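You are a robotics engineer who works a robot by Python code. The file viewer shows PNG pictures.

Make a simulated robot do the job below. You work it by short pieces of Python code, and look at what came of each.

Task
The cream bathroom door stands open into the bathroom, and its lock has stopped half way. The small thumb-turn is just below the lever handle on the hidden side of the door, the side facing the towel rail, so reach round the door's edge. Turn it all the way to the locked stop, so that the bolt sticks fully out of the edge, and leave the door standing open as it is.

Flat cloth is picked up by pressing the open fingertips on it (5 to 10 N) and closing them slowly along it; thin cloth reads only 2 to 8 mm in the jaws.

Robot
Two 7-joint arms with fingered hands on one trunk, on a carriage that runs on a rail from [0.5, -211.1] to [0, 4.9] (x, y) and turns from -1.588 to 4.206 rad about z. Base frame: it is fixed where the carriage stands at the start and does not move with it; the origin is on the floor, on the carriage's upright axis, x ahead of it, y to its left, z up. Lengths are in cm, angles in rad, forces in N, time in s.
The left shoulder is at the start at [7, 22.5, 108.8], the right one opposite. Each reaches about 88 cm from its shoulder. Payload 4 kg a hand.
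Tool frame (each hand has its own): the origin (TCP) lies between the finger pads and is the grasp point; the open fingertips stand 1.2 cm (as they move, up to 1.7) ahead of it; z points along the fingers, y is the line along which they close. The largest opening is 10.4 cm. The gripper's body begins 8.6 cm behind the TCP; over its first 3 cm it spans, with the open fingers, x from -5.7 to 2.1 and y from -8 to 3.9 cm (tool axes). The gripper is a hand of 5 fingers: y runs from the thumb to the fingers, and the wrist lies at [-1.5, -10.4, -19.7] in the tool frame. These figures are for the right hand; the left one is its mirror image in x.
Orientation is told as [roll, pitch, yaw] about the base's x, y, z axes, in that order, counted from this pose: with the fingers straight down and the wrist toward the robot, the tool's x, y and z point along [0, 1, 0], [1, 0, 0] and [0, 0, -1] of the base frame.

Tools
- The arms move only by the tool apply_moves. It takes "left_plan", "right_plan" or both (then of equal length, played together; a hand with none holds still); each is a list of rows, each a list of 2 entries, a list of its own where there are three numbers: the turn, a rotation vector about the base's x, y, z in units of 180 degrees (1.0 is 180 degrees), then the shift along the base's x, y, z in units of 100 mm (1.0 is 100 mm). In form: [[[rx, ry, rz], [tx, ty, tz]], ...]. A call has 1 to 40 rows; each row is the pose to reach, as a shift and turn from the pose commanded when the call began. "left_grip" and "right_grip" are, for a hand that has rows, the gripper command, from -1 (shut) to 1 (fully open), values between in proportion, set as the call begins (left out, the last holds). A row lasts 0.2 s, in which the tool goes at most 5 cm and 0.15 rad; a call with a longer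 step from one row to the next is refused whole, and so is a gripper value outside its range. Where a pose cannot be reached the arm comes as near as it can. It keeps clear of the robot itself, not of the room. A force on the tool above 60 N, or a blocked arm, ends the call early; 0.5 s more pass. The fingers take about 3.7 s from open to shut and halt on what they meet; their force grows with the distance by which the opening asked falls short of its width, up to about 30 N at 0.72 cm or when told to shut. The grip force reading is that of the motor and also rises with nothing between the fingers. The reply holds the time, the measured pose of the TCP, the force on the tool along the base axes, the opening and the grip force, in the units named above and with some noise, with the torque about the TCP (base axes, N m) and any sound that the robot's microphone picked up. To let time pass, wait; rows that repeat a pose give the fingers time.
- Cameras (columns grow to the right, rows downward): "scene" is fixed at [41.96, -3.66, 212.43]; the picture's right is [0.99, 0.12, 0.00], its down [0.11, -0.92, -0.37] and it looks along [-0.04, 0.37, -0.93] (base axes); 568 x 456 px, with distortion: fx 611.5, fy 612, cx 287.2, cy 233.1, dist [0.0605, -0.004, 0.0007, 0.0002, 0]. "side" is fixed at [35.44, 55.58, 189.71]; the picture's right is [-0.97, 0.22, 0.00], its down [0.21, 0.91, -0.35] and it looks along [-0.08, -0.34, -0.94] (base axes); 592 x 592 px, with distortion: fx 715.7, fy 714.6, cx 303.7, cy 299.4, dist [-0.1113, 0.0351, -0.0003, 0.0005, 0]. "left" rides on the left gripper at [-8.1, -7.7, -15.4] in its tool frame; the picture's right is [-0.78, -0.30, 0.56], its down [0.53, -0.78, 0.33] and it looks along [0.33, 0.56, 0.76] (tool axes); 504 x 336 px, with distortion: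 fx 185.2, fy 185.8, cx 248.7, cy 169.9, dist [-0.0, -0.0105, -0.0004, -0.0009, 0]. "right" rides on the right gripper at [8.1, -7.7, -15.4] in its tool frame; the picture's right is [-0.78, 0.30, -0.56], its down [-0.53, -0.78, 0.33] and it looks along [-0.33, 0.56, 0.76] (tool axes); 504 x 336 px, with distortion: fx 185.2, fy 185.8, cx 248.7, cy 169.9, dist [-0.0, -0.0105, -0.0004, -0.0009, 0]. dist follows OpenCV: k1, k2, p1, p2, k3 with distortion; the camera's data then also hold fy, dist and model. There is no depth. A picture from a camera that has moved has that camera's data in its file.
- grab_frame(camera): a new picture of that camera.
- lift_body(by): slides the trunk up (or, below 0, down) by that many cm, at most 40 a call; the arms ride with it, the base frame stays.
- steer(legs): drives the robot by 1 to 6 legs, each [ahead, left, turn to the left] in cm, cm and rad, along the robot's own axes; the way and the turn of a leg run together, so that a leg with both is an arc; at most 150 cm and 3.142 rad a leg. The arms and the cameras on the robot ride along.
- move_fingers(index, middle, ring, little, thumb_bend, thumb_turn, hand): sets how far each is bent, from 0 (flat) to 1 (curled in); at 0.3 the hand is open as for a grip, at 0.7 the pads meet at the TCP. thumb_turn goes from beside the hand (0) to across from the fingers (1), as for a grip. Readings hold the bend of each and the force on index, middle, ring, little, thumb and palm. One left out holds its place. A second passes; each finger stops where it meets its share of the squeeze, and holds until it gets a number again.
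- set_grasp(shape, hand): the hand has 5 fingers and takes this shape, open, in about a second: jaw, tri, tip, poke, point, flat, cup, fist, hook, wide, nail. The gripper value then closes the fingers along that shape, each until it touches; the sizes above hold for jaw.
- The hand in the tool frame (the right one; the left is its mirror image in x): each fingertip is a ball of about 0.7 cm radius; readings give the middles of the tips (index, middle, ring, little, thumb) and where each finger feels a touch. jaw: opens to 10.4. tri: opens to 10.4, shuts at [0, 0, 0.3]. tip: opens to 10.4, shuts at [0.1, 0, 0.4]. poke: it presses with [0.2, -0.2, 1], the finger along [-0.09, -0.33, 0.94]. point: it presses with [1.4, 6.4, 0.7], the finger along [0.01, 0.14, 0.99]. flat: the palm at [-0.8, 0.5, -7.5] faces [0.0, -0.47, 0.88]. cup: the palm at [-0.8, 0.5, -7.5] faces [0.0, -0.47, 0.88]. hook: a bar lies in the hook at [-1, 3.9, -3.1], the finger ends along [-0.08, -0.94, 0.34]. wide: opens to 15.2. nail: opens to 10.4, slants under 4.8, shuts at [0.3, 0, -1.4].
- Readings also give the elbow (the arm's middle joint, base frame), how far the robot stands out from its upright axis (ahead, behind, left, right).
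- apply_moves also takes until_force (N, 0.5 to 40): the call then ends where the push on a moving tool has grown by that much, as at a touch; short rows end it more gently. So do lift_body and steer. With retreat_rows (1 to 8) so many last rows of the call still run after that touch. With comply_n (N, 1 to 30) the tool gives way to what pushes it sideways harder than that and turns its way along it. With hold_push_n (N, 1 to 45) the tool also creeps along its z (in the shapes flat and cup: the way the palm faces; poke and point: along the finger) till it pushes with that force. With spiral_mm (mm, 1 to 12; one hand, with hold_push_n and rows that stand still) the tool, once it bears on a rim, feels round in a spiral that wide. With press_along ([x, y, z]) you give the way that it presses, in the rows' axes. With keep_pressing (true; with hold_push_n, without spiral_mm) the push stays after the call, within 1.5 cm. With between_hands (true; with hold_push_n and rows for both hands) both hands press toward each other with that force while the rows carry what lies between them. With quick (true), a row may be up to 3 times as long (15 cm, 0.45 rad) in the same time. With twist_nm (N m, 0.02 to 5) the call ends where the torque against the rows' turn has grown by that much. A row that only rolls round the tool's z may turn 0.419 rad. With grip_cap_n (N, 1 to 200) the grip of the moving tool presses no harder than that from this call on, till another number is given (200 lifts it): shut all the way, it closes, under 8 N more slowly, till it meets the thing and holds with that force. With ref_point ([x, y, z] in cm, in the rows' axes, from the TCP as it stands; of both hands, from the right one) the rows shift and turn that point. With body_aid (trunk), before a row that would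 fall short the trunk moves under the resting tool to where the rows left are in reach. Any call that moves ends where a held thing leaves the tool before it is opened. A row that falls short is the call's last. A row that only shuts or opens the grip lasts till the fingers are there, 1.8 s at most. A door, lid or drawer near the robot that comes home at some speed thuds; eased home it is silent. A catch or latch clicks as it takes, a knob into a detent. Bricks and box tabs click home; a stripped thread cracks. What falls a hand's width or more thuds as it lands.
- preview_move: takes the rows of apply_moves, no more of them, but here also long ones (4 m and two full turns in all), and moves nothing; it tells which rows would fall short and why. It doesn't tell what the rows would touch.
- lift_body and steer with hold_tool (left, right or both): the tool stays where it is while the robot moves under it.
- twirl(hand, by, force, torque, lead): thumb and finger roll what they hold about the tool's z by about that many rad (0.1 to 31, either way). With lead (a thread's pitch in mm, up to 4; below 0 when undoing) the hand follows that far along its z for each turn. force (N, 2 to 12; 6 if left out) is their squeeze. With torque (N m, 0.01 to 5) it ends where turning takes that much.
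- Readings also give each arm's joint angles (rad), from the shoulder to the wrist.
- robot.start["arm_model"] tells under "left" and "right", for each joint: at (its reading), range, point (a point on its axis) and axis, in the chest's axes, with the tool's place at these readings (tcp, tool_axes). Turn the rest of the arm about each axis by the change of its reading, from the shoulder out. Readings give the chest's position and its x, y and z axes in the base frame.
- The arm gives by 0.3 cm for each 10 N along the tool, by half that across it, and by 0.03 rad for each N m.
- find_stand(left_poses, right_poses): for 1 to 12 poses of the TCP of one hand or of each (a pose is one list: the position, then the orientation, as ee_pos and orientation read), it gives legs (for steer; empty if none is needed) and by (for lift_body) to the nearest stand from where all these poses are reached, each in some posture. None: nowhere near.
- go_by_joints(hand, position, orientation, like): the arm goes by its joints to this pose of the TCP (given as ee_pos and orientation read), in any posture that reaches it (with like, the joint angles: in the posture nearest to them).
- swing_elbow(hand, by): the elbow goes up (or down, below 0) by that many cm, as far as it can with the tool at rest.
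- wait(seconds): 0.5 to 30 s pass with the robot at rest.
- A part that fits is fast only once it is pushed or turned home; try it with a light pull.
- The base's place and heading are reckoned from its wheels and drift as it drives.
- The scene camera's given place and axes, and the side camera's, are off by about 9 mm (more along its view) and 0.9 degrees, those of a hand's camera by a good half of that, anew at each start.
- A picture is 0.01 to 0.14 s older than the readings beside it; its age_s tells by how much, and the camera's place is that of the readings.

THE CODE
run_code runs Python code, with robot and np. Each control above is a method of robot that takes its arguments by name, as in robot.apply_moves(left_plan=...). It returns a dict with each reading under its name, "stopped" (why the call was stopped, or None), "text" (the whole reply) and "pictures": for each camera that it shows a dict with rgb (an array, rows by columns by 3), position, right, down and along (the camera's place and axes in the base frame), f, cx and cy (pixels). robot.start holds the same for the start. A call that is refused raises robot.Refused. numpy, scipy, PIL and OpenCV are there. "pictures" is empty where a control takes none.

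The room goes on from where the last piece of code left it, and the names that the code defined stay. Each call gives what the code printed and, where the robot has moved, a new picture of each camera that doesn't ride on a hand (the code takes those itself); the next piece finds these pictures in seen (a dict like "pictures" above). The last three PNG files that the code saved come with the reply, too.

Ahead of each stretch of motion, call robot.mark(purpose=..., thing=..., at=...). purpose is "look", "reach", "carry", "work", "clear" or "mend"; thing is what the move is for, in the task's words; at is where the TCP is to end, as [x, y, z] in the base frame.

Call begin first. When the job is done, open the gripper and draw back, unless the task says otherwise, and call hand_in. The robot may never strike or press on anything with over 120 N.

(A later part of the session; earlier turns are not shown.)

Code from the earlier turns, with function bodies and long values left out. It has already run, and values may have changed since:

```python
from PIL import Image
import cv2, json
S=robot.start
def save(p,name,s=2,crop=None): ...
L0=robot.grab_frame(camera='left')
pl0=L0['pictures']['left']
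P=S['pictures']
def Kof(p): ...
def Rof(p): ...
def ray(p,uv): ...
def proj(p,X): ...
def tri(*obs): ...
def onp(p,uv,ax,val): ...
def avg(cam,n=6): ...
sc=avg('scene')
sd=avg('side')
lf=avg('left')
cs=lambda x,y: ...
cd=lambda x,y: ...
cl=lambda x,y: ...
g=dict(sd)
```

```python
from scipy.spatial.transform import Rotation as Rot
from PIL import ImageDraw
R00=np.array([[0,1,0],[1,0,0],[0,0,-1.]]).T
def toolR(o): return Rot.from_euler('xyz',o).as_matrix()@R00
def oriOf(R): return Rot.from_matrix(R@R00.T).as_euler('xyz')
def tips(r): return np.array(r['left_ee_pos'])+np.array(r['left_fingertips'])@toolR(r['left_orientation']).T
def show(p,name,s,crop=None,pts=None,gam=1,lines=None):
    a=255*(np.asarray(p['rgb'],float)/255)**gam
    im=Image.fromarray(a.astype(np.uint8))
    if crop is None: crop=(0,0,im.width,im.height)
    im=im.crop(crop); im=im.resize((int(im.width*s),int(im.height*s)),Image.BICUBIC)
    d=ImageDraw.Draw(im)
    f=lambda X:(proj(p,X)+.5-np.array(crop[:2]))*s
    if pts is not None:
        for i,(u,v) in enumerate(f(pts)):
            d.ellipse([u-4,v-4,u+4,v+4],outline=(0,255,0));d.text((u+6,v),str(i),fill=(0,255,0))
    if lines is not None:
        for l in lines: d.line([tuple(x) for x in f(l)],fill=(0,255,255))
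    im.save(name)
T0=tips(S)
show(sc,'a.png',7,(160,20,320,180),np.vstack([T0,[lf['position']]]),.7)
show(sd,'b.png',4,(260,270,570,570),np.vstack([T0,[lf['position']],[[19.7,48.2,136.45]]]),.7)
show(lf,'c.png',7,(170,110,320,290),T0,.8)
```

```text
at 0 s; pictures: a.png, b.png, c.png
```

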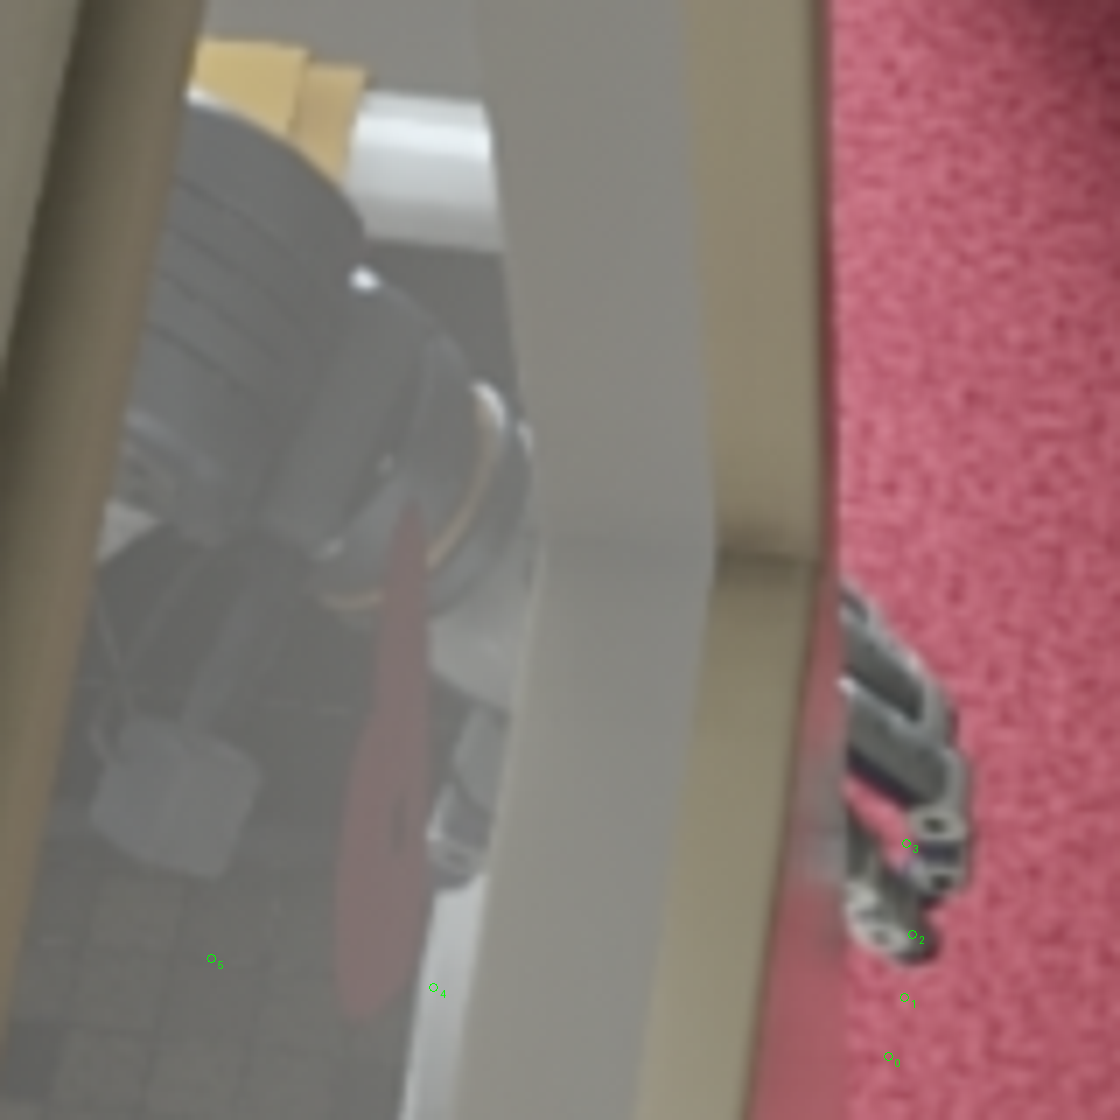

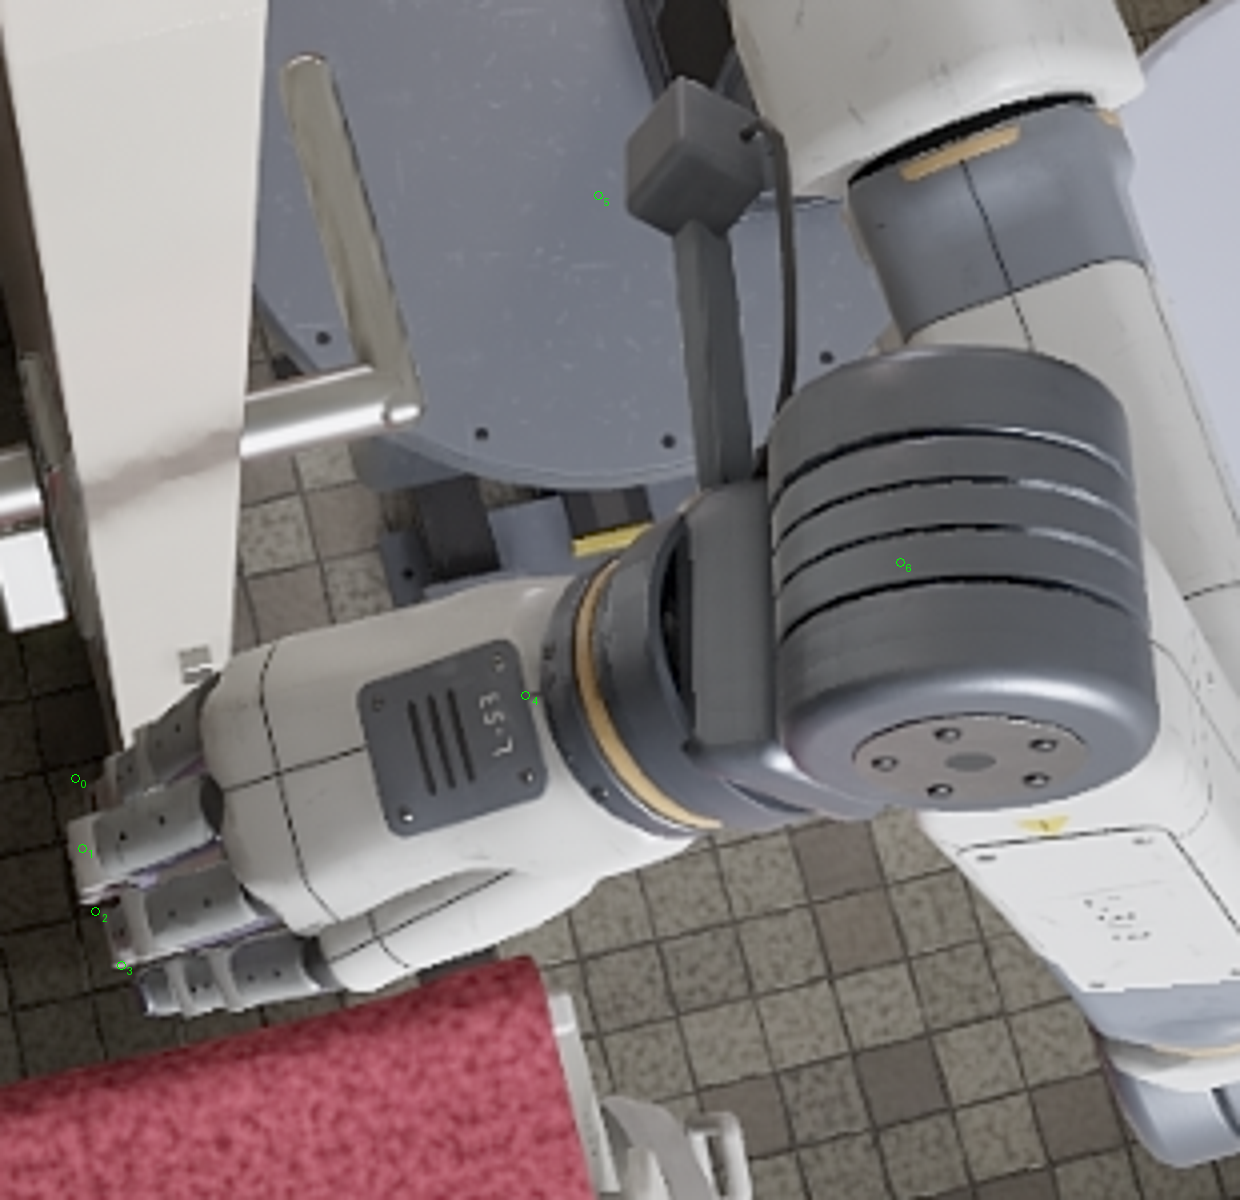

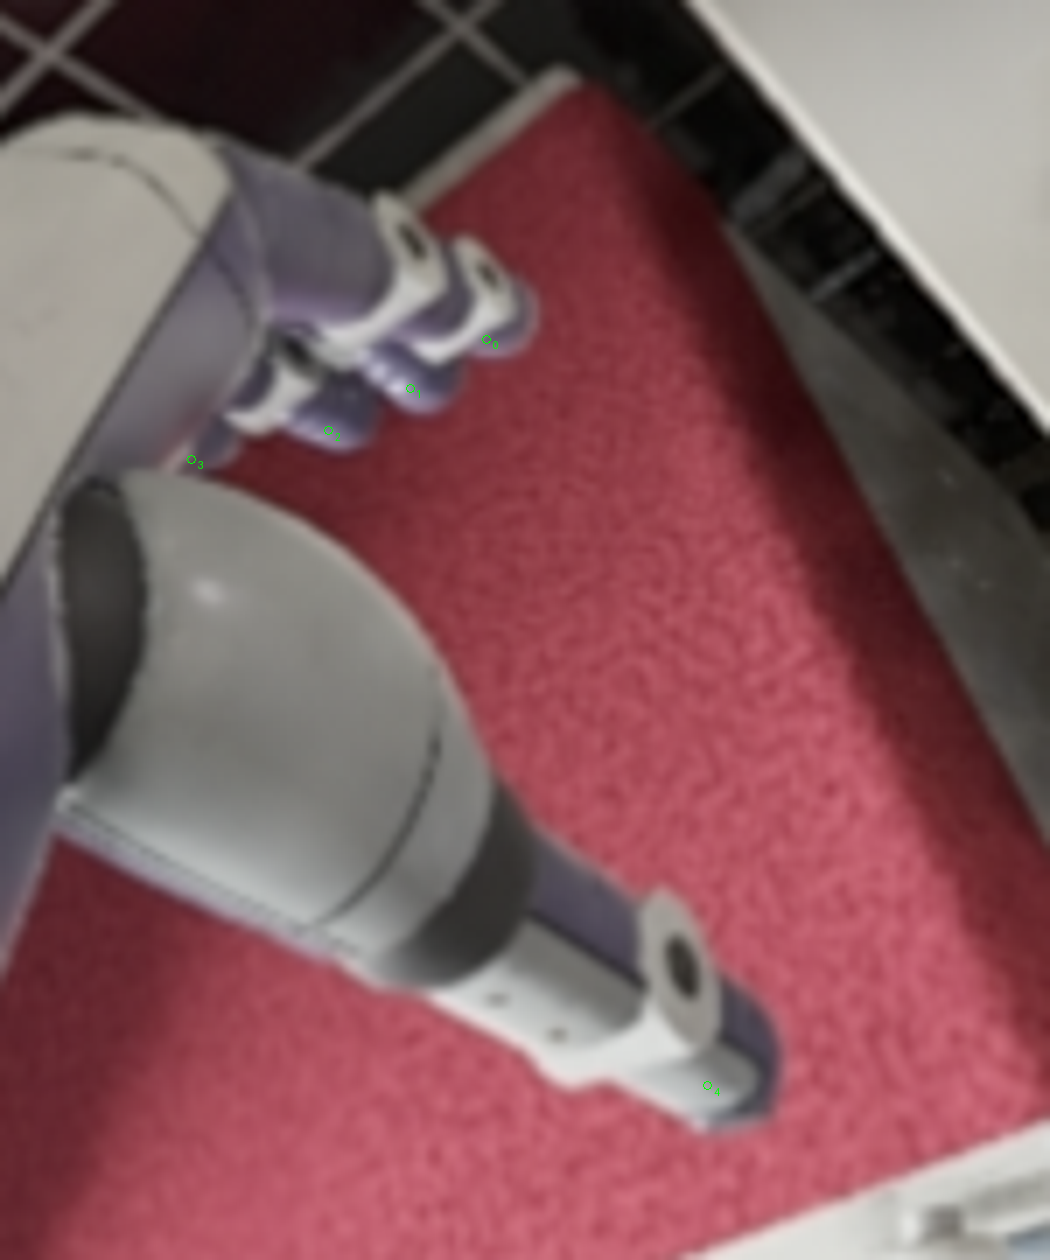

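```python
from scipy.optimize import least_squares
from scipy.ndimage import map_coordinates
def C(x0,y0,s): return lambda x,y:np.array([x0+x/s-.5,y0+y/s-.5])
def edge(p,a,b,n=10,w=4):
    g=np.asarray(p['rgb'],float).mean(2);a=np.array(a,float);b=np.array(b,float)
    t=(b-a)/np.linalg.norm(b-a);nn=np.array([-t[1],t[0]]);out=[]
    for s in np.linspace(0,1,n):
        c=a+s*(b-a);k=np.arange(-w,w+.01,.2)
        v=np.mean([map_coordinates(g,(c+j*t+k[:,None]*nn)[:,::-1].T,order=3) for j in(-1,0,1)],0)
        i=np.argmax(abs(np.gradient(v)));out.append(c+k[i]*nn)
    return np.array(out)
e_sd_h=edge(sd,(216,20),(288,445));e_sd_n=edge(sd,(340,20),(318,425))
e_lf=edge(lf,(182,10),(320,176));e_sc=edge(sc,(277.5,10),(281,190),w=3)
def corr(p,v):
    q=dict(p);R=Rot.from_rotvec(v[3:6]).as_matrix()
    q['position']=p['position']+v[:3]
    for k in('right','down','along'):q[k]=R@p[k]
    return q
def lres(p,pts,X,d):
    n=np.cross(np.array(X)-p['position'],d);n/=np.linalg.norm(n)
    return [ray(p,u)[1]@n*p['f'] for u in pts]
A=C(160,20,7);B=C(260,270,4);D=C(170,110,7);E=C(300,90,8);F=C(240,350,12)
names='xc ye yaw th bs zl lo ll zp pa pl pin pout pw pt ztop zbot d6 dc zb bo'.split()
x0=[33,39,0,4,4,113,7.5,10,102,.78,1.8,2.7,4.5,2,.6,119,98,5,2.3,103,.7]
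def unpack(x): return corr(sc,x[:6]),corr(sd,x[6:12]),corr(lf,x[12:18]),dict(zip(names,x[18:]))
def W(m,a,b,z):
    c,s=np.cos(m['yaw']),np.sin(m['yaw']);return np.array([m['xc']+a*c-b*s,m['ye']+a*s+b*c,z])
def res0(x):
    a,b,l,m=unpack(x);r=[];w=lambda *k:W(m,*k)
    r+=list(x[:3]/.7)+list(x[3:6]/.011)+list(x[6:9]/.7)+list(x[9:12]/.011)+list(x[12:15]/.35)+list(x[15:18]/.006)
    def pt(p,X,uv,s): r.extend((proj(p,X)[0]-uv)/s)
    pt(a,T0[0],A(910,937),1);pt(a,T0[1],A(928,880),1);pt(a,T0[4],A(455,862),1.2)
    pt(b,T0[3],B(165,985),2.5)
    pt(b,np.array([19.68,48.12,136.47])+m['d6']*np.array([.2806,.9361,.2122]),B(972,762),2)
    hc=lf['position']-m['dc']*lf['along'];pt(b,hc,B(697,157),4);pt(a,hc,A(175,797),3)
    for i,uv in((0,(495,315)),(1,(420,370)),(2,(338,408)),(4,(718,1068))):pt(l,T0[i],D(*uv),1.2)
    z=np.array([0,0,1.]);h=m['th']/2
    r+=lres(b,e_sd_h,w(h,0,0),z)+lres(b,e_sd_n,w(-h,0,0),z)+lres(l,e_lf,w(-h,0,0),z)+list(np.array(lres(a,e_sc,w(h,0,0),z))/2)
    pt(l,w(-h,0,1),E(582,1145),1)
    bs=-m['bs']
    pt(a,w(m['lo'],bs-m['ll'],m['zl']),cs(503,925),1);pt(b,w(m['lo'],bs-m['ll'],m['zl']),cd(125,272),1)
    pt(b,w(-m['lo'],bs-m['ll'],m['zl']),cd(875,97),1)
    pt(a,w(m['lo'],bs,m['zl']),cs(555,367),1);pt(b,w(m['lo'],bs,m['zl']),cd(228,780),1)
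    pt(b,w(-m['lo'],bs,m['zl']),cd(1015,592),1);pt(l,w(-m['lo'],bs,m['zl']),E(715,850),2)
    pt(l,w(-h-m['pt'],bs,m['zl']),E(460,565),2)
    pt(l,w(-h-m['pt'],bs+m['pw'],m['ztop']),E(218,378),1);pt(l,w(-h-m['pt'],bs-m['pw'],m['ztop']),E(515,185),1)
    pt(l,w(-h-m['pt'],bs+m['pw'],m['zbot']),E(472,858),1)
    pt(b,w(h+m['pt'],bs+m['pw'],m['ztop']),F(378,462),1.5);pt(b,w(h+m['pt'],bs-m['pw'],m['ztop']),F(295,110),1.5)
    pt(b,w(h+m['pt'],bs+m['pw'],m['zbot']),F(478,958),1.5)
    pt(a,w(h+m['pt'],bs+m['pw'],m['ztop']),cs(288,120),1.5);pt(a,w(h+m['pt'],bs-m['pw'],m['zbot']),cs(282,732),1.5)
    s,c=np.sin(m['pa']),np.cos(m['pa'])
    pd=lambda xx,u,v:w(xx,bs-u*s+v*c,m['zp']+u*c+v*s)
    pt(a,pd(m['pout'],m['pl'],.4),cs(392,599),.7);pt(b,pd(m['pout'],m['pl'],.4),F(207,658),.7)
    pt(a,pd(m['pout'],-m['pl'],.4),cs(398,530),.7);pt(b,pd(m['pout'],-m['pl'],.4),F(277,940),.7)
    pt(a,pd(m['pin'],m['pl'],.4),cs(298,592),.7);pt(b,pd(m['pin'],m['pl'],.4),F(370,625),.7)
    pt(a,pd(m['pin'],-m['pl'],.4),cs(303,526),.7);pt(b,pd(m['pin'],-m['pl'],.4),F(442,897),.7)
    pt(a,pd(m['pout'],m['pl'],-.4),cs(388,648),1)
    pt(b,w(0,0,m['zb']),F(820,983),1);pt(b,w(0,m['bo'],m['zb']),F(835,1048),1);pt(l,w(-.5,m['bo'],m['zb']),E(245,800),1.5)
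    return np.array(r)
sol=least_squares(res0,np.r_[np.zeros(18),x0],x_scale='jac')
sc1,sd1,lf1,M=unpack(sol.x);sg=np.sqrt(np.diag(np.linalg.inv(sol.jac.T@sol.jac)))
print(sol.cost,sol.x[:18].round(3));print({k:(round(v,2),round(s,2)) for (k,v),s in zip(M.items(),sg[18:])});print(sol.fun.round(1))
G=C(0,0,2.2)
print('wm far',tri((lf1,D(590,82)),(sc1,G(1003,478))),'cloth low',tri((lf1,cl(842,660)),(sd1,B(533,957))))
print('wm base',onp(sc1,G(888,677),2,0),'valve',tri((sc1,G(1040,440)),(lf1,cl(570,195))))
for uv in[(1158,620),(1048,900),(1070,800)]: print([onp(sc1,G(*uv),0,x) for x in(68,72,76)])
```

```text
40.91004818165049 [-0.156 -0.864 -0.646 -0.016 -0.006  0.012  0.372 -0.351 -0.25  -0.006
 -0.008  0.006 -0.144  0.111 -0.084  0.01   0.004  0.   ]
{'xc': (np.float64(33.28), np.float64(0.09)), 'ye': (np.float64(39.76), np.float64(0.09)), 'yaw': (np.float64(0.03), np.float64(0.01)), 'th': (np.float64(3.87), np.float64(0.06)), 'bs': (np.float64(3.8), np.float64(0.07)), 'zl': (np.float64(110.61), np.float64(0.34)), 'lo': (np.float64(7.58), np.float64(0.07)), 'll': (np.float64(10.33), np.float64(0.11)), 'zp': (np.float64(98.67), np.float64(0.4)), 'pa': (np.float64(0.72), np.float64(0.06)), 'pl': (np.float64(1.89), np.float64(0.11)), 'pin': (np.float64(3.05), np.float64(0.07)), 'pout': (np.float64(4.86), np.float64(0.07)), 'pw': (np.float64(1.56), np.float64(0.05)), 'pt': (np.float64(0.72), np.float64(0.09)), 'ztop': (np.float64(117.73), np.float64(0.24)), 'zbot': (np.float64(94.26), np.float64(0.66)), 'd6': (np.float64(3.55), np.float64(0.24)), 'dc': (np.float64(1.74), np.float64(0.34)), 'zb': (np.float64(100.14), np.float64(0.57)), 'bo': (np.float64(0.77), np.float64(0.13))}
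[-0.2 -1.2 -0.9 -1.5 -0.6  1.1  0.5 -0.5 -0.4 -0.5 -0.8  0.5 -0.4  0.3
 -0.2  1.6  0.7  0.1 -0.3  0.5 -0.5  0.2 -0.4  0.5  0.3  0.2  0.1 -0.
  0.1  0.2 -0.3  0.7 -0.3  0.5 -0.4 -0.1 -0.3  0.6  0.  -1.1  0.4  0.2
  0.2  0.  -0.1 -0.5 -0.5 -0.8 -0.5 -1.3  0.4  0.1  0.2 -0.1 -0.  -0.3
 -0.4 -0.6 -1.2 -0.8 -0.1 -0.1  0.  -0.  -0.   0.2 -0.  -0.2 -0.1 -0.1
 -0.   0.  -0.1  0.1  0.1 -1.6  0.5  0.1  1.4  0.3 -0.5  0.6 -0.1  0.3
 -0.2  0.5 -0.1 -0.2  0.1  0.6  1.1 -0.1  0.1 -0.9  0.2  0.7 -0.5 -0.7
  0.6  0.6  0.  -0.4  0.1  1.1  0.1 -0.5  0.1  0.1  0.7 -0.7  0.1 -1.2
 -0.5 -0.8 -0.2  0.3  0.1  0.6  0.5  0.2  0.2 -0.1 -0.   0.   0.6 -0.4
  1.1 -0.5  0.   0.2 -0.1 -0.8 -4.6  0.4 -4.3  0.9 -0.7 -0.6]
wm far (array([72.39, 51.12, 85.89]), [0.4, 0.4]) cloth low (array([22.48, 50.12, 77.85]), [0.54, 0.54])
wm base [76.4  52.74  0.  ] valve (array([ 70.78,  46.85, 105.31]), [0.0, 0.0])
[array([ 68.  ,  20.13, 139.89]), array([ 72.  ,  23.9 , 128.91]), array([ 76.  ,  27.66, 117.93])]
[array([ 68.  ,   6.88, 119.91]), array([ 72.  ,   8.63, 105.88]), array([76.  , 10.37, 91.86])]
[array([ 68.  ,  12.66, 124.44]), array([ 72.  ,  15.28, 111.11]), array([76.  , 17.91, 97.77])]
at 0 s; pictures: none, as the robot has not moved
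```

```python
def res1(x):
    r=res0(x); r[-6]=0; r[-4]=0; return r
sol=least_squares(res1,sol.x,x_scale='jac'); sc1,sd1,lf1,M=unpack(sol.x)
print(sol.cost,sol.x[:18].round(3),{k:round(float(v),3) for k,v in M.items()})
AM=S['arm_model']['left'];q0=np.array(AM['at']);QR=np.array(AM['range']);AP=np.array(AM['point']);AX=np.array(AM['axis']);AX/=np.linalg.norm(AX,axis=1)[:,None]
def rod(a,t):
    K=np.array([[0,-a[2],a[1]],[a[2],0,-a[0]],[-a[1],a[0],0]]);return np.eye(3)+np.sin(t)*K+(1-np.cos(t))*K@K
def fk(q,ch,hd=0):
    R=rod([0,0,1],hd);t=np.array(ch,float);pts=[]
    for i in range(7):
        pts.append(R@AP[i]+t);Ri=rod(AX[i],q[i]-q0[i]);t=t+R@(AP[i]-Ri@AP[i]);R=R@Ri
    return R@np.array(AM['tcp'])+t,R@np.array(AM['tool_axes']).T,np.array(pts)
def ik(p,R,ch,qi,hd=0):
    def f(q):
        a,b,_=fk(q,ch,hd);return np.r_[a-p,20*Rot.from_matrix(b@R.T).as_rotvec(),.02*(q-qi)]
    s=least_squares(f,np.clip(qi,QR[:,0]+1e-3,QR[:,1]-1e-3),bounds=(QR[:,0],QR[:,1]),max_nfev=60)
    return s.x,np.linalg.norm(s.fun[:6])
boxes={'door':([31.3,-35,0],[35.3,39.8,200]),'lev':([24.8,25,109.5],[41.8,37.2,111.7]),'wm':([20,50,0],[76,111,86]),'valve':([70,41,102],[80,48,108])}
def bd(P,b): return np.linalg.norm(np.maximum(0,np.maximum(np.array(b[0])-P,P-np.array(b[1]))),axis=-1)
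def seg(a,b,n=15): return a+np.linspace(0,1,n)[:,None]*(b-a)
def clear(q,ch,hd=0):
    p,R,pts=fk(q,ch,hd);P=np.vstack([seg(pts[1],pts[3]),seg(pts[3],pts[4],5),seg(pts[4],pts[5])])
    cam=p+R@np.array([-8.7,-8.7,-16.7])
    o={k:round(float(bd(P,b).min()),1) for k,b in boxes.items()}
    o['cam-arm']=round(float(np.linalg.norm(P-cam,axis=1).min()),1);return o
ch0=np.array(S['chest position'])
print(clear(q0,ch0))
ax=np.array([np.cos(M['yaw']),np.sin(M['yaw']),0])
PC=W(M,(M['pin']+M['pout'])/2,-M['bs'],M['zp']);print(PC)
def gR(pa,ty=0,tx=0):
    Rz=rod([0,0,1],M['yaw']);R=np.array([[0,0,-1],[0,-1,0],[-1,0,0.]]).T
    return Rz@rod([1,0,0],pa)@R@rod([0,1,0],ty)@rod([1,0,0],tx)
print(np.linalg.det(gR(0)))
rng=np.random.default_rng(0)
for lift in(0,12,24):
  for pa in(0,.75,1.57):
    best=[]
    for k in range(12):
        qi=rng.uniform(QR[:,0],QR[:,1]);q,e=ik(PC+.5*ax,gR(pa),ch0+[0,0,lift],qi)
        if e<.2: best.append((clear(q,ch0+[0,0,lift])['door'],q))
    best.sort(key=lambda t:-t[0])
    for c,q in best[:2]:print(lift,pa,q.round(2),fk(q,ch0+[0,0,lift])[2][3].round(0),clear(q,ch0+[0,0,lift]))
print(robot.find_stand(left_poses=[list(PC+.5*ax)+list(oriOf(gR(pa))) for pa in(0,.75,1.57)]))
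```

```text
15.935941291645237 [-0.099 -0.831 -0.53  -0.018 -0.004  0.009  0.448 -0.396 -0.264 -0.005
 -0.006  0.006 -0.112  0.136 -0.125  0.01   0.004  0.001] {'xc': 33.32, 'ye': 39.772, 'yaw': 0.021, 'th': 3.855, 'bs': 3.805, 'zl': 110.586, 'lo': 7.568, 'll': 10.33, 'zp': 98.507, 'pa': 0.716, 'pl': 1.905, 'pin': 2.941, 'pout': 4.757, 'pw': 1.565, 'pt': 0.661, 'ztop': 117.633, 'zbot': 94.064, 'd6': 3.536, 'dc': 1.768, 'zb': 100.131, 'bo': 0.637}
{'door': 14.3, 'lev': 17.8, 'wm': 26.5, 'valve': 57.7, 'cam-arm': 10.8}
[37.2473833  36.04797693 98.5073868 ]
0.9999999999999999
0 1.57 [-0.87  2.57  0.24  1.42  2.59 -1.88  0.14] [ 30.  41. 126.] {'door': 0.7, 'lev': 7.1, 'wm': 25.9, 'valve': 13.0, 'cam-arm': 10.8}
0 1.57 [ 1.58 -0.39  1.58  1.42 -2.42 -2.01 -1.21] [ 39.  12. 109.] {'door': 0.0, 'lev': 6.8, 'wm': 25.9, 'valve': 13.0, 'cam-arm': 3.4}
12 0.75 [ 1.53  0.93 -2.05  1.16 -0.65  2.01  2.91] [ 29.  49. 119.] {'door': 7.5, 'lev': 8.9, 'wm': 19.2, 'valve': 12.7, 'cam-arm': 10.0}
12 0.75 [ 1.53  0.93 -2.05  1.16  2.49 -2.01 -0.24] [ 29.  49. 119.] {'door': 7.5, 'lev': 9.0, 'wm': 19.2, 'valve': 12.7, 'cam-arm': 10.0}
12 1.57 [ 1.65  0.9  -2.07  1.35  2.1  -2.01  0.44] [ 30.  48. 122.] {'door': 6.6, 'lev': 7.6, 'wm': 25.9, 'valve': 13.0, 'cam-arm': 10.8}
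12 1.57 [ 1.65  0.9  -2.07  1.35 -1.04  2.01 -2.71] [ 30.  48. 122.] {'door': 6.6, 'lev': 7.6, 'wm': 25.9, 'valve': 13.0, 'cam-arm': 10.8}
24 0.75 [ 1.13  0.78 -1.73  0.84 -0.9   2.01  2.76] [ 30.  45. 121.] {'door': 4.5, 'lev': 9.1, 'wm': 19.2, 'valve': 12.7, 'cam-arm': 9.4}
24 0.75 [ 1.22  0.76 -1.96  0.84  2.39 -1.95 -0.44] [ 31.  44. 123.] {'door': 3.6, 'lev': 9.3, 'wm': 19.2, 'valve': 12.7, 'cam-arm': 9.2}
24 1.57 [ 1.15  0.82 -1.61  1.13  1.77 -2.01  0.37] [ 30.  46. 123.] {'door': 5.3, 'lev': 7.0, 'wm': 25.9, 'valve': 13.0, 'cam-arm': 10.8}
24 1.57 [ 1.15  0.82 -1.61  1.13 -1.37  2.01 -2.77] [ 30.  46. 123.] {'door': 5.3, 'lev': 7.0, 'wm': 25.9, 'valve': 13.0, 'cam-arm': 10.8}
{'stopped': None, 'text': 'legs: [[-0.01, 4.9, 0.0], [0.0, 0.0, -0.262]]\nby: 10.0', 'legs': [[-0.01, 4.9, 0.0], [0.0, 0.0, -0.262]], 'by': 10.0, 'pictures': {}}
at 0 s; pictures: scene, side
```

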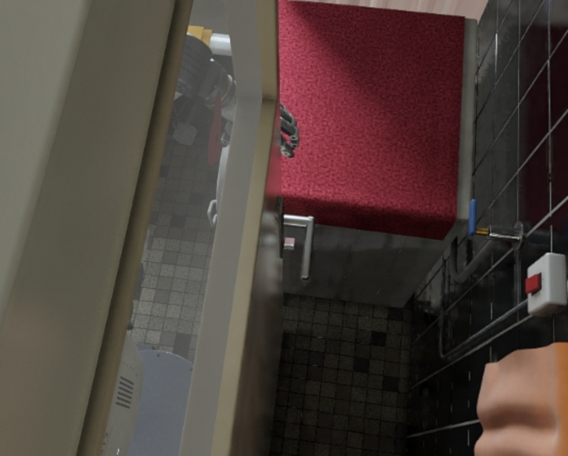

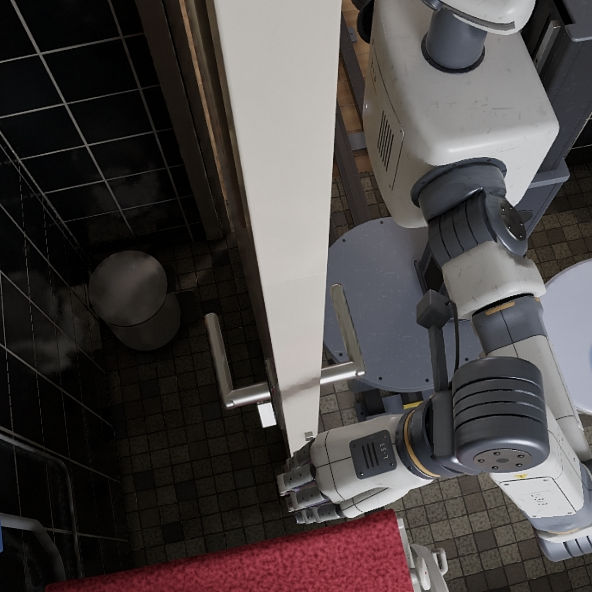

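```python
from scipy.optimize import brentq
def ang(a,u,v):
    u=u-a*(a@u);v=v-a*(a@v);return np.arctan2(a@np.cross(u,v),u@v)
def dec(R,a,b,c):
    k=a@R@c;c0=(a@b)*(b@c);A_=a@c-c0;B_=a@np.cross(b,c);r=np.hypot(A_,B_);ph=np.arctan2(B_,A_);out=[]
    for s in(1,-1):
        t2=ph+s*np.arccos(np.clip((k-c0)/r,-1,1));t1=ang(a,rod(b,t2)@c,R@c);t3=ang(c,b,(rod(a,t1)@rod(b,t2)).T@R@b);out.append(np.array([t1,t2,t3]))
    return out
wrap=lambda x:(x+np.pi)%(2*np.pi)-np.pi
TA=Rot.from_matrix(np.array(AM['tool_axes']).T).as_matrix();WT=TA.T@(AP[5]-np.array(AM['tcp']))
def aik(p,R,ch,psi,hd=0):
    Rh=rod([0,0,1],hd);p=Rh.T@(p-ch);R=Rh.T@R;w=p+R@WT-AP[1];d=np.linalg.norm(w)
    wf=lambda t:rod(AX[3],t-q0[3])@(AP[5]-AP[3])+AP[3]-AP[1]
    try:q4=brentq(lambda t:np.linalg.norm(wf(t))-d,.05,2.51)
    except: return None
    w0=wf(q4)/d;e0=AP[3]-AP[1];e0=e0-w0*(w0@e0);e0/=np.linalg.norm(e0);w=w/d
    l=np.cross([0,0,1.],w);l/=np.linalg.norm(l);e=rod(w,psi)@l
    Rs=np.c_[w,e,np.cross(w,e)]@np.c_[w0,e0,np.cross(w0,e0)].T
    Rw=(Rs@rod(AX[3],q4-q0[3])).T@R@TA.T
    qw=[wrap(t+q0[4:]) for t in dec(Rw,*AX[4:])];qw=min(qw,key=lambda t:t[1])
    return [np.r_[wrap(t+q0[:3]),q4,qw] for t in dec(Rs,*AX[:3])]
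mar=lambda q:min((q-QR[:,0]).min(),(QR[:,1]-q).min())
import itertools
for dy,hd in((0,0),(4.8,0),(4.8,-.26)):
 for lift in(0,8,16):
  for ty,tx in((0,0),(-.35,0),(-.6,0),(.35,0),(0,.25),(0,-.25),(-.35,-.25),(-.6,-.25)):
    ch=ch0+[0,dy,lift];o=[]
    for pa in(0,.75,1.57):
        R=gR(pa,ty,tx);b=[]
        for psi in np.arange(-.9,1.5,.15):
            qs=aik(PC+.5*ax,R,ch,psi,hd)
            if qs is None: continue
            q=max(qs,key=mar)
            if mar(q)>0:
                c=clear(q,ch,hd)
                if c['door']>9:b.append((round(mar(q),2),round(psi,2),c['door'],c['wm']))
        o.append('%d m%.2f psi%.2f d%.0f wm%.0f'%(len(b),*max(b)) if b else '-')
    if o[1]!='-':print(dy,hd,lift,ty,tx,o)
print(gR(.75,-.35,0)[:,2],gR(.75,0,-.25)[:,2])
```

```text
0 0 0 0 -0.25 ['-', '4 m0.10 psi0.45 d11 wm22', '-']
0 0 0 -0.35 -0.25 ['-', '3 m0.04 psi0.30 d14 wm18', '-']
0 0 0 -0.6 -0.25 ['-', '3 m0.04 psi0.15 d16 wm15', '4 m0.29 psi0.60 d10 wm28']
0 0 8 0 -0.25 ['-', '6 m0.18 psi0.45 d12 wm22', '-']
0 0 8 -0.35 -0.25 ['-', '4 m0.13 psi0.45 d13 wm18', '2 m0.18 psi0.30 d9 wm28']
0 0 8 -0.6 -0.25 ['-', '4 m0.11 psi0.30 d15 wm15', '6 m0.31 psi0.75 d9 wm28']
0 0 16 0 -0.25 ['-', '5 m0.25 psi0.60 d9 wm22', '-']
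0 0 16 -0.35 -0.25 ['-', '5 m0.16 psi0.45 d11 wm18', '4 m0.31 psi0.45 d9 wm28']
0 0 16 -0.6 -0.25 ['-', '5 m0.14 psi0.45 d13 wm15', '7 m0.36 psi0.30 d11 wm28']
4.8 0 0 0 0 ['-', '2 m0.04 psi0.60 d10 wm19', '-']
4.8 0 0 0.35 0 ['1 m0.00 psi0.30 d13 wm18', '3 m0.13 psi0.60 d9 wm25', '-']
4.8 0 0 0 -0.25 ['-', '5 m0.16 psi0.30 d14 wm22', '-']
4.8 0 0 -0.35 -0.25 ['-', '4 m0.13 psi0.15 d16 wm18', '4 m0.28 psi0.60 d10 wm28']
4.8 0 0 -0.6 -0.25 ['-', '4 m0.14 psi0.00 d17 wm15', '7 m0.30 psi0.45 d12 wm28']
4.8 0 8 0 0 ['-', '2 m0.08 psi0.45 d10 wm19', '-']
4.8 0 8 -0.35 0 ['-', '2 m0.03 psi0.45 d12 wm14', '3 m0.15 psi0.45 d12 wm24']
4.8 0 8 -0.6 0 ['-', '1 m0.03 psi0.30 d14 wm11', '7 m0.24 psi0.45 d14 wm23']
4.8 0 8 0.35 0 ['3 m0.05 psi0.45 d11 wm18', '3 m0.18 psi0.45 d10 wm25', '-']
4.8 0 8 0 -0.25 ['-', '7 m0.24 psi0.30 d14 wm22', '2 m0.15 psi0.30 d9 wm30']
4.8 0 8 -0.35 -0.25 ['-', '5 m0.19 psi0.30 d16 wm18', '6 m0.25 psi0.75 d10 wm28']
4.8 0 8 -0.6 -0.25 ['-', '6 m0.20 psi0.15 d17 wm15', '8 m0.34 psi0.30 d13 wm28']
4.8 0 16 0 0 ['-', '2 m0.07 psi0.30 d10 wm19', '-']
4.8 0 16 -0.35 0 ['-', '2 m0.04 psi0.45 d10 wm14', '4 m0.23 psi0.45 d10 wm24']
4.8 0 16 -0.6 0 ['-', '1 m0.03 psi0.45 d12 wm11', '6 m0.33 psi0.45 d13 wm23']
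4.8 0 16 0.35 0 ['3 m0.11 psi0.45 d10 wm18', '3 m0.19 psi0.30 d10 wm25', '-']
4.8 0 16 0 -0.25 ['-', '7 m0.32 psi0.45 d12 wm22', '4 m0.35 psi0.45 d9 wm30']
4.8 0 16 -0.35 -0.25 ['-', '6 m0.25 psi0.30 d14 wm18', '7 m0.35 psi0.30 d12 wm28']
4.8 0 16 -0.6 -0.25 ['-', '6 m0.21 psi0.30 d16 wm15', '9 m0.44 psi0.30 d13 wm28']
4.8 -0.26 0 0 0 ['-', '1 m0.04 psi0.45 d9 wm19', '-']
4.8 -0.26 0 -0.35 0 ['-', '1 m0.01 psi0.45 d10 wm14', '3 m0.14 psi0.60 d9 wm24']
4.8 -0.26 0 0.35 0 ['1 m0.03 psi0.30 d10 wm18', '1 m0.05 psi0.30 d9 wm25', '-']
4.8 -0.26 0 0 -0.25 ['-', '5 m0.17 psi0.30 d13 wm22', '-']
4.8 -0.26 0 -0.35 -0.25 ['-', '5 m0.12 psi0.15 d14 wm18', '4 m0.31 psi0.60 d10 wm28']
4.8 -0.26 0 -0.6 -0.25 ['-', '5 m0.11 psi0.00 d16 wm15', '6 m0.31 psi0.60 d11 wm28']
4.8 -0.26 8 0 0 ['-', '1 m0.06 psi0.30 d9 wm19', '-']
4.8 -0.26 8 -0.35 0 ['-', '2 m0.07 psi0.45 d10 wm14', '3 m0.18 psi0.45 d10 wm24']
4.8 -0.26 8 -0.6 0 ['-', '2 m0.04 psi0.30 d12 wm11', '6 m0.32 psi0.60 d11 wm23']
4.8 -0.26 8 0.35 0 ['2 m0.09 psi0.30 d10 wm18', '1 m0.06 psi0.15 d9 wm25', '-']
4.8 -0.26 8 0 -0.25 ['1 m0.03 psi0.15 d12 wm11', '6 m0.27 psi0.45 d11 wm22', '2 m0.18 psi0.30 d10 wm30']
4.8 -0.26 8 -0.35 -0.25 ['-', '6 m0.22 psi0.30 d13 wm18', '5 m0.45 psi0.60 d10 wm28']
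4.8 -0.26 8 -0.6 -0.25 ['-', '5 m0.18 psi0.15 d15 wm15', '8 m0.44 psi0.45 d12 wm28']
4.8 -0.26 16 -0.35 0 ['-', '1 m0.04 psi0.30 d9 wm14', '2 m0.18 psi0.30 d10 wm24']
4.8 -0.26 16 -0.6 0 ['-', '2 m0.07 psi0.45 d10 wm11', '5 m0.28 psi0.60 d10 wm23']
4.8 -0.26 16 0.35 0 ['1 m0.06 psi0.15 d10 wm18', '1 m0.04 psi0.00 d9 wm25', '-']
4.8 -0.26 16 0 -0.25 ['1 m0.03 psi0.30 d10 wm11', '5 m0.32 psi0.30 d11 wm22', '2 m0.17 psi0.15 d10 wm30']
4.8 -0.26 16 -0.35 -0.25 ['-', '6 m0.26 psi0.45 d11 wm18', '6 m0.51 psi0.60 d9 wm28']
4.8 -0.26 16 -0.6 -0.25 ['-', '6 m0.25 psi0.30 d13 wm15', '8 m0.55 psi0.60 d11 wm28']
[-0.93430063 -0.25324745  0.25089451] [-0.9649318  -0.20116444 -0.16864013]
at 0 s; pictures: none, as the robot has not moved
```

```python
rt=P['right']
for uv in[(270,628),(288,595),(352,510),(5,622)]: print(onp(rt,cl(*uv),2,0))
for uv in[(412,365),(520,190),(645,8),(232,5),(400,5)]: print(uv,onp(rt,cl(*uv),1,-39))
def best(p,R,ch,hd,dmin):
    b=[]
    for psi in np.arange(-.3,1.1,.1):
        qs=aik(p,R,ch,psi,hd)
        if qs is None: continue
        q=max(qs,key=mar)
        if mar(q)>-.2:
            c=clear(q,ch,hd)
            if c['door']>dmin:b.append((round(mar(q),2),round(psi,2),c['door'],c['wm']))
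    return max(b) if b else None
for dy,hd in((0,0),(4.8,0),(4.8,-.13)):
 for lift in(10,16,22):
  ch=ch0+[0,dy,lift]
  for pa in(-.15,.72,1.75):
    o=[]
    for tx in(0,-.2):
      for ty in(-.6,-.3,0,.3,.6):
        b=best(PC+.5*ax,gR(pa,ty,tx),ch,hd,8.5)
        o.append('%5.2f/%2.0f'%(b[0],b[2]) if b else '    -   ')
      o.append('|')
    print('%.1f %5.2f %d %5.2f'%(dy,hd,lift,pa),' '.join(o))
```

```text
[ 39.22 -54.27   0.  ]
[ 46.14 -53.42   0.  ]
[ 68.08 -54.17   0.  ]
[ 24.44 -16.73   0.  ]
(412, 365) [144.55 -39.   -62.07]
(520, 190) [183.21 -39.    16.01]
(645, 8) [241.13 -39.    63.32]
(232, 5) [ 62.21 -39.   111.93]
(400, 5) [ 77.91 -39.   107.55]
0.0  0.00 10 -0.15     -        -        -    -0.14/ 9  0.10/11 |     -        -        -    -0.05/10  0.09/14 |
0.0  0.00 10  0.72 -0.08/10 -0.10/ 9 -0.07/ 9  0.04/ 9     -    |  0.07/14  0.10/11  0.17/10  0.23/10  0.24/ 9 |
0.0  0.00 10  1.75  0.17/11  0.04/ 9     -        -        -    |  0.24/ 9     -        -        -        -    |
0.0  0.00 16 -0.15     -        -        -        -     0.15/ 9 |     -        -        -    -0.07/ 9  0.12/12 |
0.0  0.00 16  0.72 -0.14/ 9 -0.19/ 9     -        -        -    |  0.08/11  0.14/ 9  0.21/ 9  0.33/10     -    |
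0.0  0.00 16  1.75  0.29/11  0.05/ 9     -        -        -    |  0.33/10     -        -        -        -    |
0.0  0.00 22 -0.15     -        -        -        -     0.13/ 9 |     -        -        -        -     0.13/10 |
0.0  0.00 22  0.72     -        -        -        -        -    |  0.06/ 9  0.09/ 9  0.16/ 9  0.33/ 9     -    |
0.0  0.00 22  1.75  0.34/10     -        -        -        -    |  0.45/10     -        -        -        -    |
4.8  0.00 10 -0.15     -        -    -0.17/ 9  0.01/10  0.16/14 | -0.19/12 -0.17/ 9 -0.08/12  0.04/14  0.17/16 |
4.8  0.00 10  0.72  0.01/14  0.04/11  0.13/ 9  0.21/ 9  0.29/ 9 |  0.16/16  0.18/14  0.24/13  0.32/12  0.37/10 |
4.8  0.00 10  1.75  0.26/13  0.16/10 -0.12/ 9     -        -    |  0.31/12  0.24/10  0.08/ 9     -        -    |
4.8  0.00 16 -0.15     -        -        -     0.02/ 9  0.21/13 |     -        -    -0.11/ 9  0.06/12  0.20/15 |
4.8  0.00 16  0.72  0.02/11  0.05/ 9  0.10/ 9  0.22/ 9  0.36/ 9 |  0.18/15  0.22/13  0.28/12  0.38/12  0.44/10 |
4.8  0.00 16  1.75  0.32/13  0.23/ 9 -0.18/ 9     -        -    |  0.39/12  0.32/10  0.15/ 9     -        -    |
4.8  0.00 22 -0.15     -        -        -    -0.10/ 9  0.24/11 |     -        -        -     0.03/10  0.22/14 |
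4.8  0.00 22  0.72 -0.04/ 9 -0.05/ 9  0.04/ 9  0.16/ 9  0.42/ 9 |  0.18/13  0.22/11  0.33/10  0.42/10  0.50/10 |
4.8  0.00 22  1.75  0.40/12  0.23/ 9     -        -        -    |  0.46/12  0.38/10     -        -        -    |
4.8 -0.13 10 -0.15     -        -    -0.14/ 9  0.04/10  0.18/12 | -0.18/10 -0.15/11 -0.05/12  0.06/13  0.19/15 |
4.8 -0.13 10  0.72  0.03/12  0.08/10  0.14/ 9  0.20/ 9  0.25/10 |  0.17/15  0.19/13  0.27/12  0.30/12  0.36/10 |
4.8 -0.13 10  1.75  0.33/11  0.13/10     -        -        -    |  0.50/11  0.34/ 9  0.10/ 9     -        -    |
4.8 -0.13 16 -0.15     -        -        -     0.04/ 9  0.24/12 |     -        -    -0.07/ 9  0.08/11  0.22/14 |
4.8 -0.13 16  0.72  0.05/10  0.09/ 9  0.10/ 9  0.20/ 9  0.35/ 9 |  0.20/14  0.24/12  0.31/11  0.40/11  0.46/11 |
4.8 -0.13 16  1.75  0.34/12  0.20/ 9     -        -        -    |  0.38/12  0.29/10  0.10/ 9     -        -    |
4.8 -0.13 22 -0.15     -        -        -    -0.06/ 9  0.28/10 |     -        -        -     0.07/ 9  0.23/12 |
4.8 -0.13 22  0.72 -0.01/ 9 -0.02/ 9  0.03/ 9  0.13/ 9  0.38/ 9 |  0.20/12  0.25/10  0.36/ 9  0.45/10  0.52/11 |
4.8 -0.13 22  1.75  0.39/12  0.20/ 9     -        -        -    |  0.46/12  0.41/10  0.10/ 9     -        -    |
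at 0 s; pictures: none, as the robot has not moved
```

```python
print('valve in side',proj(sd1,[[70.8,46.85,105.3],[70.8,40.5,105.3]]), tri((sc1,G(1040,440)),(lf1,cl(570,195)),(sd1,(-1,551))), tri((sc1,G(1038,516)),(sd1,(-3,500))))
boxes['switch']=([73,19,108],[81,29,122]);boxes['wall']=([79,-40,0],[90,120,250]);boxes['towel']=([68,-30,50],[80,17,125])
boxes['door']=([31.4,-35,0],[35.4,39.8,200]);boxes['pad']=([35,34.3,96.7],[38.2,37.8,100.3])
def hand(op):
    h=op/2+.7
    return np.array([[-.6,h,.3,.8],[1.1,h,.4,.8],[0,-h,.3,.8],[2.8,6,0,.8],[4.3,5.7,-1.9,.8],[-.6,5,-3,1.2],[2.8,6,-3,1.2],[0,-h/2-2.5,-4,1.3],[0,-4,-8,2.3],[0,2,-8,2.3],[3.6,2,-8,2.3],[1.5,-2,-10,4],[1.5,-6,-14,4],[1.5,-10.4,-19.7,5.3],[-8.7,-8.7,-16.7,2.3],[-4,-8.5,-16.5,1.5]])
def clr(q,ch,hd=0,op=10.4):
    p,R,pts=fk(q,ch,hd);H=hand(op);Pw=p+H[:,:3]@R.T
    Pa=np.vstack([seg(pts[1],pts[3]),seg(pts[3],pts[4],5),seg(pts[4],pts[5])])
    o={k:round(float((bd(Pw,b)-H[:,3]).min()),1) for k,b in boxes.items() if k not in('wall','towel')}
    o['arm-door']=round(float(bd(Pa,boxes['door']).min()-5.5),1);return o
def pick(p,R,ch,hd,psi):
    return max(aik(np.array(p,float),R,ch,psi,hd),key=mar)
chA=ch0+[0,0,14];chB=ch0+[0,4.8,14];HD=-.13
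for nm,p,R,psi in(('grasp',PC+.4*ax,gR(.72,-.1,-.2),.35),('pre',PC+[4,6,0],gR(.72,-.1,-.2),.35),('out',PC+[7,14,3],gR(.72,-.1,-.2),.4),('out2',PC+[9,12,8],gR(.72,.1,-.5),.4)):
    q=pick(p,R,chB,HD,psi);print(nm,q.round(2),fk(q,chB,HD)[2][[3,5]].round(0).tolist(),clr(q,chB,HD,3.5));print('   before steer',fk(q,chA)[0].round(1),clr(q,chA,0,3.5))
    if nm=='out':qo=q
for s in np.linspace(0,1,14):
    q=q0+s*(qo-q0);print(round(s,2),fk(q,chA)[0].round(0),fk(q,chA)[2][3].round(0),clr(q,chA))
```

```text
valve in side [[ -3.82410701 552.14196705]
 [ -8.77146055 497.08828028]] (array([ 70.63,  46.78, 105.3 ]), [0.15, 0.11, 0.16]) (array([ 71.26,  40.6 , 102.92]), [0.14, 0.14])
grasp [ 1.41  1.24 -1.9   1.4   2.52 -1.75 -0.08] [[27.0, 56.0, 120.0], [54.0, 49.0, 105.0]] {'door': 0.6, 'lev': 6.8, 'wm': 12.0, 'valve': 10.3, 'switch': 20.8, 'pad': -0.8, 'arm-door': 6.5}
   before steer [33.3 35.9 98.5] {'door': -0.8, 'lev': 5.7, 'wm': 11.4, 'valve': 16.7, 'switch': 26.1, 'pad': 0.3, 'arm-door': 7.7}
pre [ 1.34  1.15 -1.81  1.07  2.47 -1.96 -0.21] [[29.0, 54.0, 119.0], [58.0, 55.0, 105.0]] {'door': 5.2, 'lev': 10.6, 'wm': 8.0, 'valve': 8.7, 'switch': 21.7, 'pad': 3.1, 'arm-door': 4.7}
   before steer [36.1 42.3 98.5] {'door': 0.5, 'lev': 10.7, 'wm': 7.5, 'valve': 15.9, 'switch': 27.4, 'pad': 1.5, 'arm-door': 8.5}
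out [ 1.36  0.99 -1.83  0.54  2.38 -2.27 -0.48] [[33.0, 51.0, 118.0], [61.0, 63.0, 108.0]] {'door': 11.4, 'lev': 13.5, 'wm': 7.9, 'valve': 11.7, 'switch': 26.5, 'pad': 11.1, 'arm-door': 0.8}
   before steer [ 38.   50.6 101.5] {'door': 8.4, 'lev': 13.7, 'wm': 7.8, 'valve': 18.4, 'switch': 32.3, 'pad': 9.7, 'arm-door': 4.1}
out2 [ 1.86  1.18 -2.23  0.94  2.57 -1.92 -0.42] [[28.0, 55.0, 126.0], [58.0, 62.0, 119.0]] {'door': 12.4, 'lev': 10.1, 'wm': 14.3, 'valve': 13.0, 'switch': 25.3, 'pad': 12.3, 'arm-door': 5.4}
   before steer [ 40.3  48.9 106.5] {'door': 8.5, 'lev': 9.6, 'wm': 14.2, 'valve': 20.0, 'switch': 31.1, 'pad': 10.0, 'arm-door': 9.3}
0.0 [ 30.  47. 131.] [  6.  56. 123.] {'door': 4.6, 'lev': 19.9, 'wm': 43.6, 'valve': 39.8, 'switch': 40.8, 'pad': 30.5, 'arm-door': 8.9}
0.08 [ 30.  49. 127.] [  6.  56. 121.] {'door': 5.4, 'lev': 17.1, 'wm': 39.1, 'valve': 37.4, 'switch': 40.6, 'pad': 27.0, 'arm-door': 10.0}
0.15 [ 31.  50. 124.] [  6.  56. 120.] {'door': 6.0, 'lev': 14.5, 'wm': 34.4, 'valve': 35.2, 'switch': 40.7, 'pad': 23.4, 'arm-door': 12.8}
0.23 [ 31.  51. 120.] [  7.  56. 118.] {'door': 8.3, 'lev': 12.2, 'wm': 29.5, 'valve': 32.8, 'switch': 40.5, 'pad': 19.6, 'arm-door': 16.0}
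0.31 [ 32.  51. 116.] [  8.  56. 116.] {'door': 7.9, 'lev': 10.5, 'wm': 24.8, 'valve': 30.9, 'switch': 40.0, 'pad': 15.9, 'arm-door': 17.7}
0.38 [ 33.  50. 112.] [  9.  55. 115.] {'door': 6.8, 'lev': 9.3, 'wm': 20.4, 'valve': 29.7, 'switch': 39.0, 'pad': 12.3, 'arm-door': 17.7}
0.46 [ 33.  50. 108.] [ 11.  55. 113.] {'door': 5.5, 'lev': 8.6, 'wm': 16.4, 'valve': 27.8, 'switch': 37.8, 'pad': 8.9, 'arm-door': 16.6}
0.54 [ 34.  48. 105.] [ 13.  54. 112.] {'door': 4.1, 'lev': 9.0, 'wm': 12.9, 'valve': 26.3, 'switch': 36.2, 'pad': 6.0, 'arm-door': 15.1}
0.62 [ 35.  47. 102.] [ 16.  54. 112.] {'door': 3.0, 'lev': 10.0, 'wm': 10.4, 'valve': 24.6, 'switch': 34.8, 'pad': 4.2, 'arm-door': 13.4}
0.69 [ 35.  47. 100.] [ 18.  53. 112.] {'door': 2.5, 'lev': 11.1, 'wm': 8.8, 'valve': 22.1, 'switch': 33.9, 'pad': 3.2, 'arm-door': 11.5}
0.77 [36. 46. 99.] [ 21.  52. 113.] {'door': 2.5, 'lev': 12.2, 'wm': 7.7, 'valve': 20.2, 'switch': 33.5, 'pad': 2.9, 'arm-door': 9.5}
0.85 [37. 47. 99.] [ 23.  51. 114.] {'door': 3.1, 'lev': 13.1, 'wm': 7.0, 'valve': 19.0, 'switch': 32.6, 'pad': 3.5, 'arm-door': 7.5}
0.92 [ 37.  48. 100.] [ 25.  51. 116.] {'door': 4.5, 'lev': 13.6, 'wm': 6.6, 'valve': 18.1, 'switch': 32.1, 'pad': 5.0, 'arm-door': 5.7}
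1.0 [ 38.  51. 102.] [ 27.  50. 118.] {'door': 6.8, 'lev': 13.7, 'wm': 7.8, 'valve': 18.4, 'switch': 32.3, 'pad': 7.6, 'arm-door': 4.1}
at 0 s; pictures: none, as the robot has not moved
```

```python
for off,R,psi in(([9,12,8],gR(.72,.1,-.5),.4),([9,14,8],gR(.72,0,-.55),.3),([9,14,9],gR(.72,0,-.6),.15),([10,12,6],gR(.72,0,-.5),.25)):
    qo=pick(PC+off,R,chB,HD,psi)
    cs_=[clr(q0+s*(qo-q0),chA) for s in np.linspace(0,1,15)]
    print(qo.round(2),fk(qo,chA)[0].round(1),[c['door'] for c in cs_],min(c['wm'] for c in cs_),min(c['arm-door'] for c in cs_),clr(qo,chB,HD))
qo=pick(PC+[9,14,8],gR(.72,0,-.55),chB,HD,.3)
def rows_from(poses,p0,R0):
    return [[list(Rot.from_matrix(R@R0.T).as_rotvec()/np.pi),list((np.array(p)-p0)/10)] for p,R in poses]
ps=[fk(q0+s*(qo-q0),ch0)[:2] for s in np.linspace(0,1,19)[1:]]
pv=robot.preview_move(left_plan=rows_from(ps,np.array(S['left_ee_pos']),toolR(S['left_orientation'])))
print({k:v for k,v in pv.items() if k!='pictures'})
```

```text
[ 1.86  1.18 -2.23  0.94  2.57 -1.92 -0.42] [ 40.3  48.9 106.5] [4.6, 5.5, 4.2, 4.4, 4.7, 4.3, 4.3, 4.8, 5.4, 5.9, 5.8, 6.4, 7.2, 7.5, 8.6] 14.2 8.8 {'door': 13.2, 'lev': 10.3, 'wm': 14.3, 'valve': 13.0, 'switch': 25.3, 'pad': 11.7, 'arm-door': 5.4}
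[ 1.7   1.21 -2.    0.84  2.51 -1.98 -0.34] [ 40.   50.8 106.5] [4.6, 5.5, 4.4, 4.9, 5.9, 5.6, 5.3, 5.3, 5.6, 6.0, 6.5, 7.0, 7.6, 8.5, 10.0] 13.6 8.9 {'door': 14.2, 'lev': 12.0, 'wm': 13.9, 'valve': 14.1, 'switch': 27.5, 'pad': 13.2, 'arm-door': 5.9}
[ 1.61  1.27 -1.77  0.89  2.42 -1.98 -0.26] [ 40.   50.8 107.5] [4.6, 5.6, 4.4, 4.7, 6.1, 6.3, 6.2, 6.2, 6.4, 6.7, 7.1, 7.6, 8.3, 9.1, 10.3] 15.1 8.9 {'door': 14.5, 'lev': 11.8, 'wm': 15.1, 'valve': 14.4, 'switch': 27.4, 'pad': 13.7, 'arm-door': 7.0}
[ 1.54  1.16 -1.82  0.82  2.45 -1.99 -0.32] [ 41.2  49.  104.5] [4.6, 5.5, 4.6, 5.5, 6.5, 6.2, 5.8, 5.7, 5.9, 6.3, 6.8, 7.3, 7.8, 8.5, 9.6] 11.8 8.4 {'door': 14.0, 'lev': 12.3, 'wm': 12.0, 'valve': 12.2, 'switch': 25.1, 'pad': 12.4, 'arm-door': 4.6}
{'stopped': None, 'text': 'every row is in reach\nleft fingertips at the last pose, as now bent (base frame): [[43.3, 47.2, 89.6], [43.2, 48.2, 88.2], [43.4, 49.5, 87.0], [44.5, 51.6, 86.7], [36.2, 54.2, 95.8]]', 'every row is in reach': '', 'left fingertips at the last pose, as now bent (base frame)': [[43.3, 47.2, 89.6], [43.2, 48.2, 88.2], [43.4, 49.5, 87.0], [44.5, 51.6, 86.7], [36.2, 54.2, 95.8]]}
at 0 s; pictures: scene, side
```

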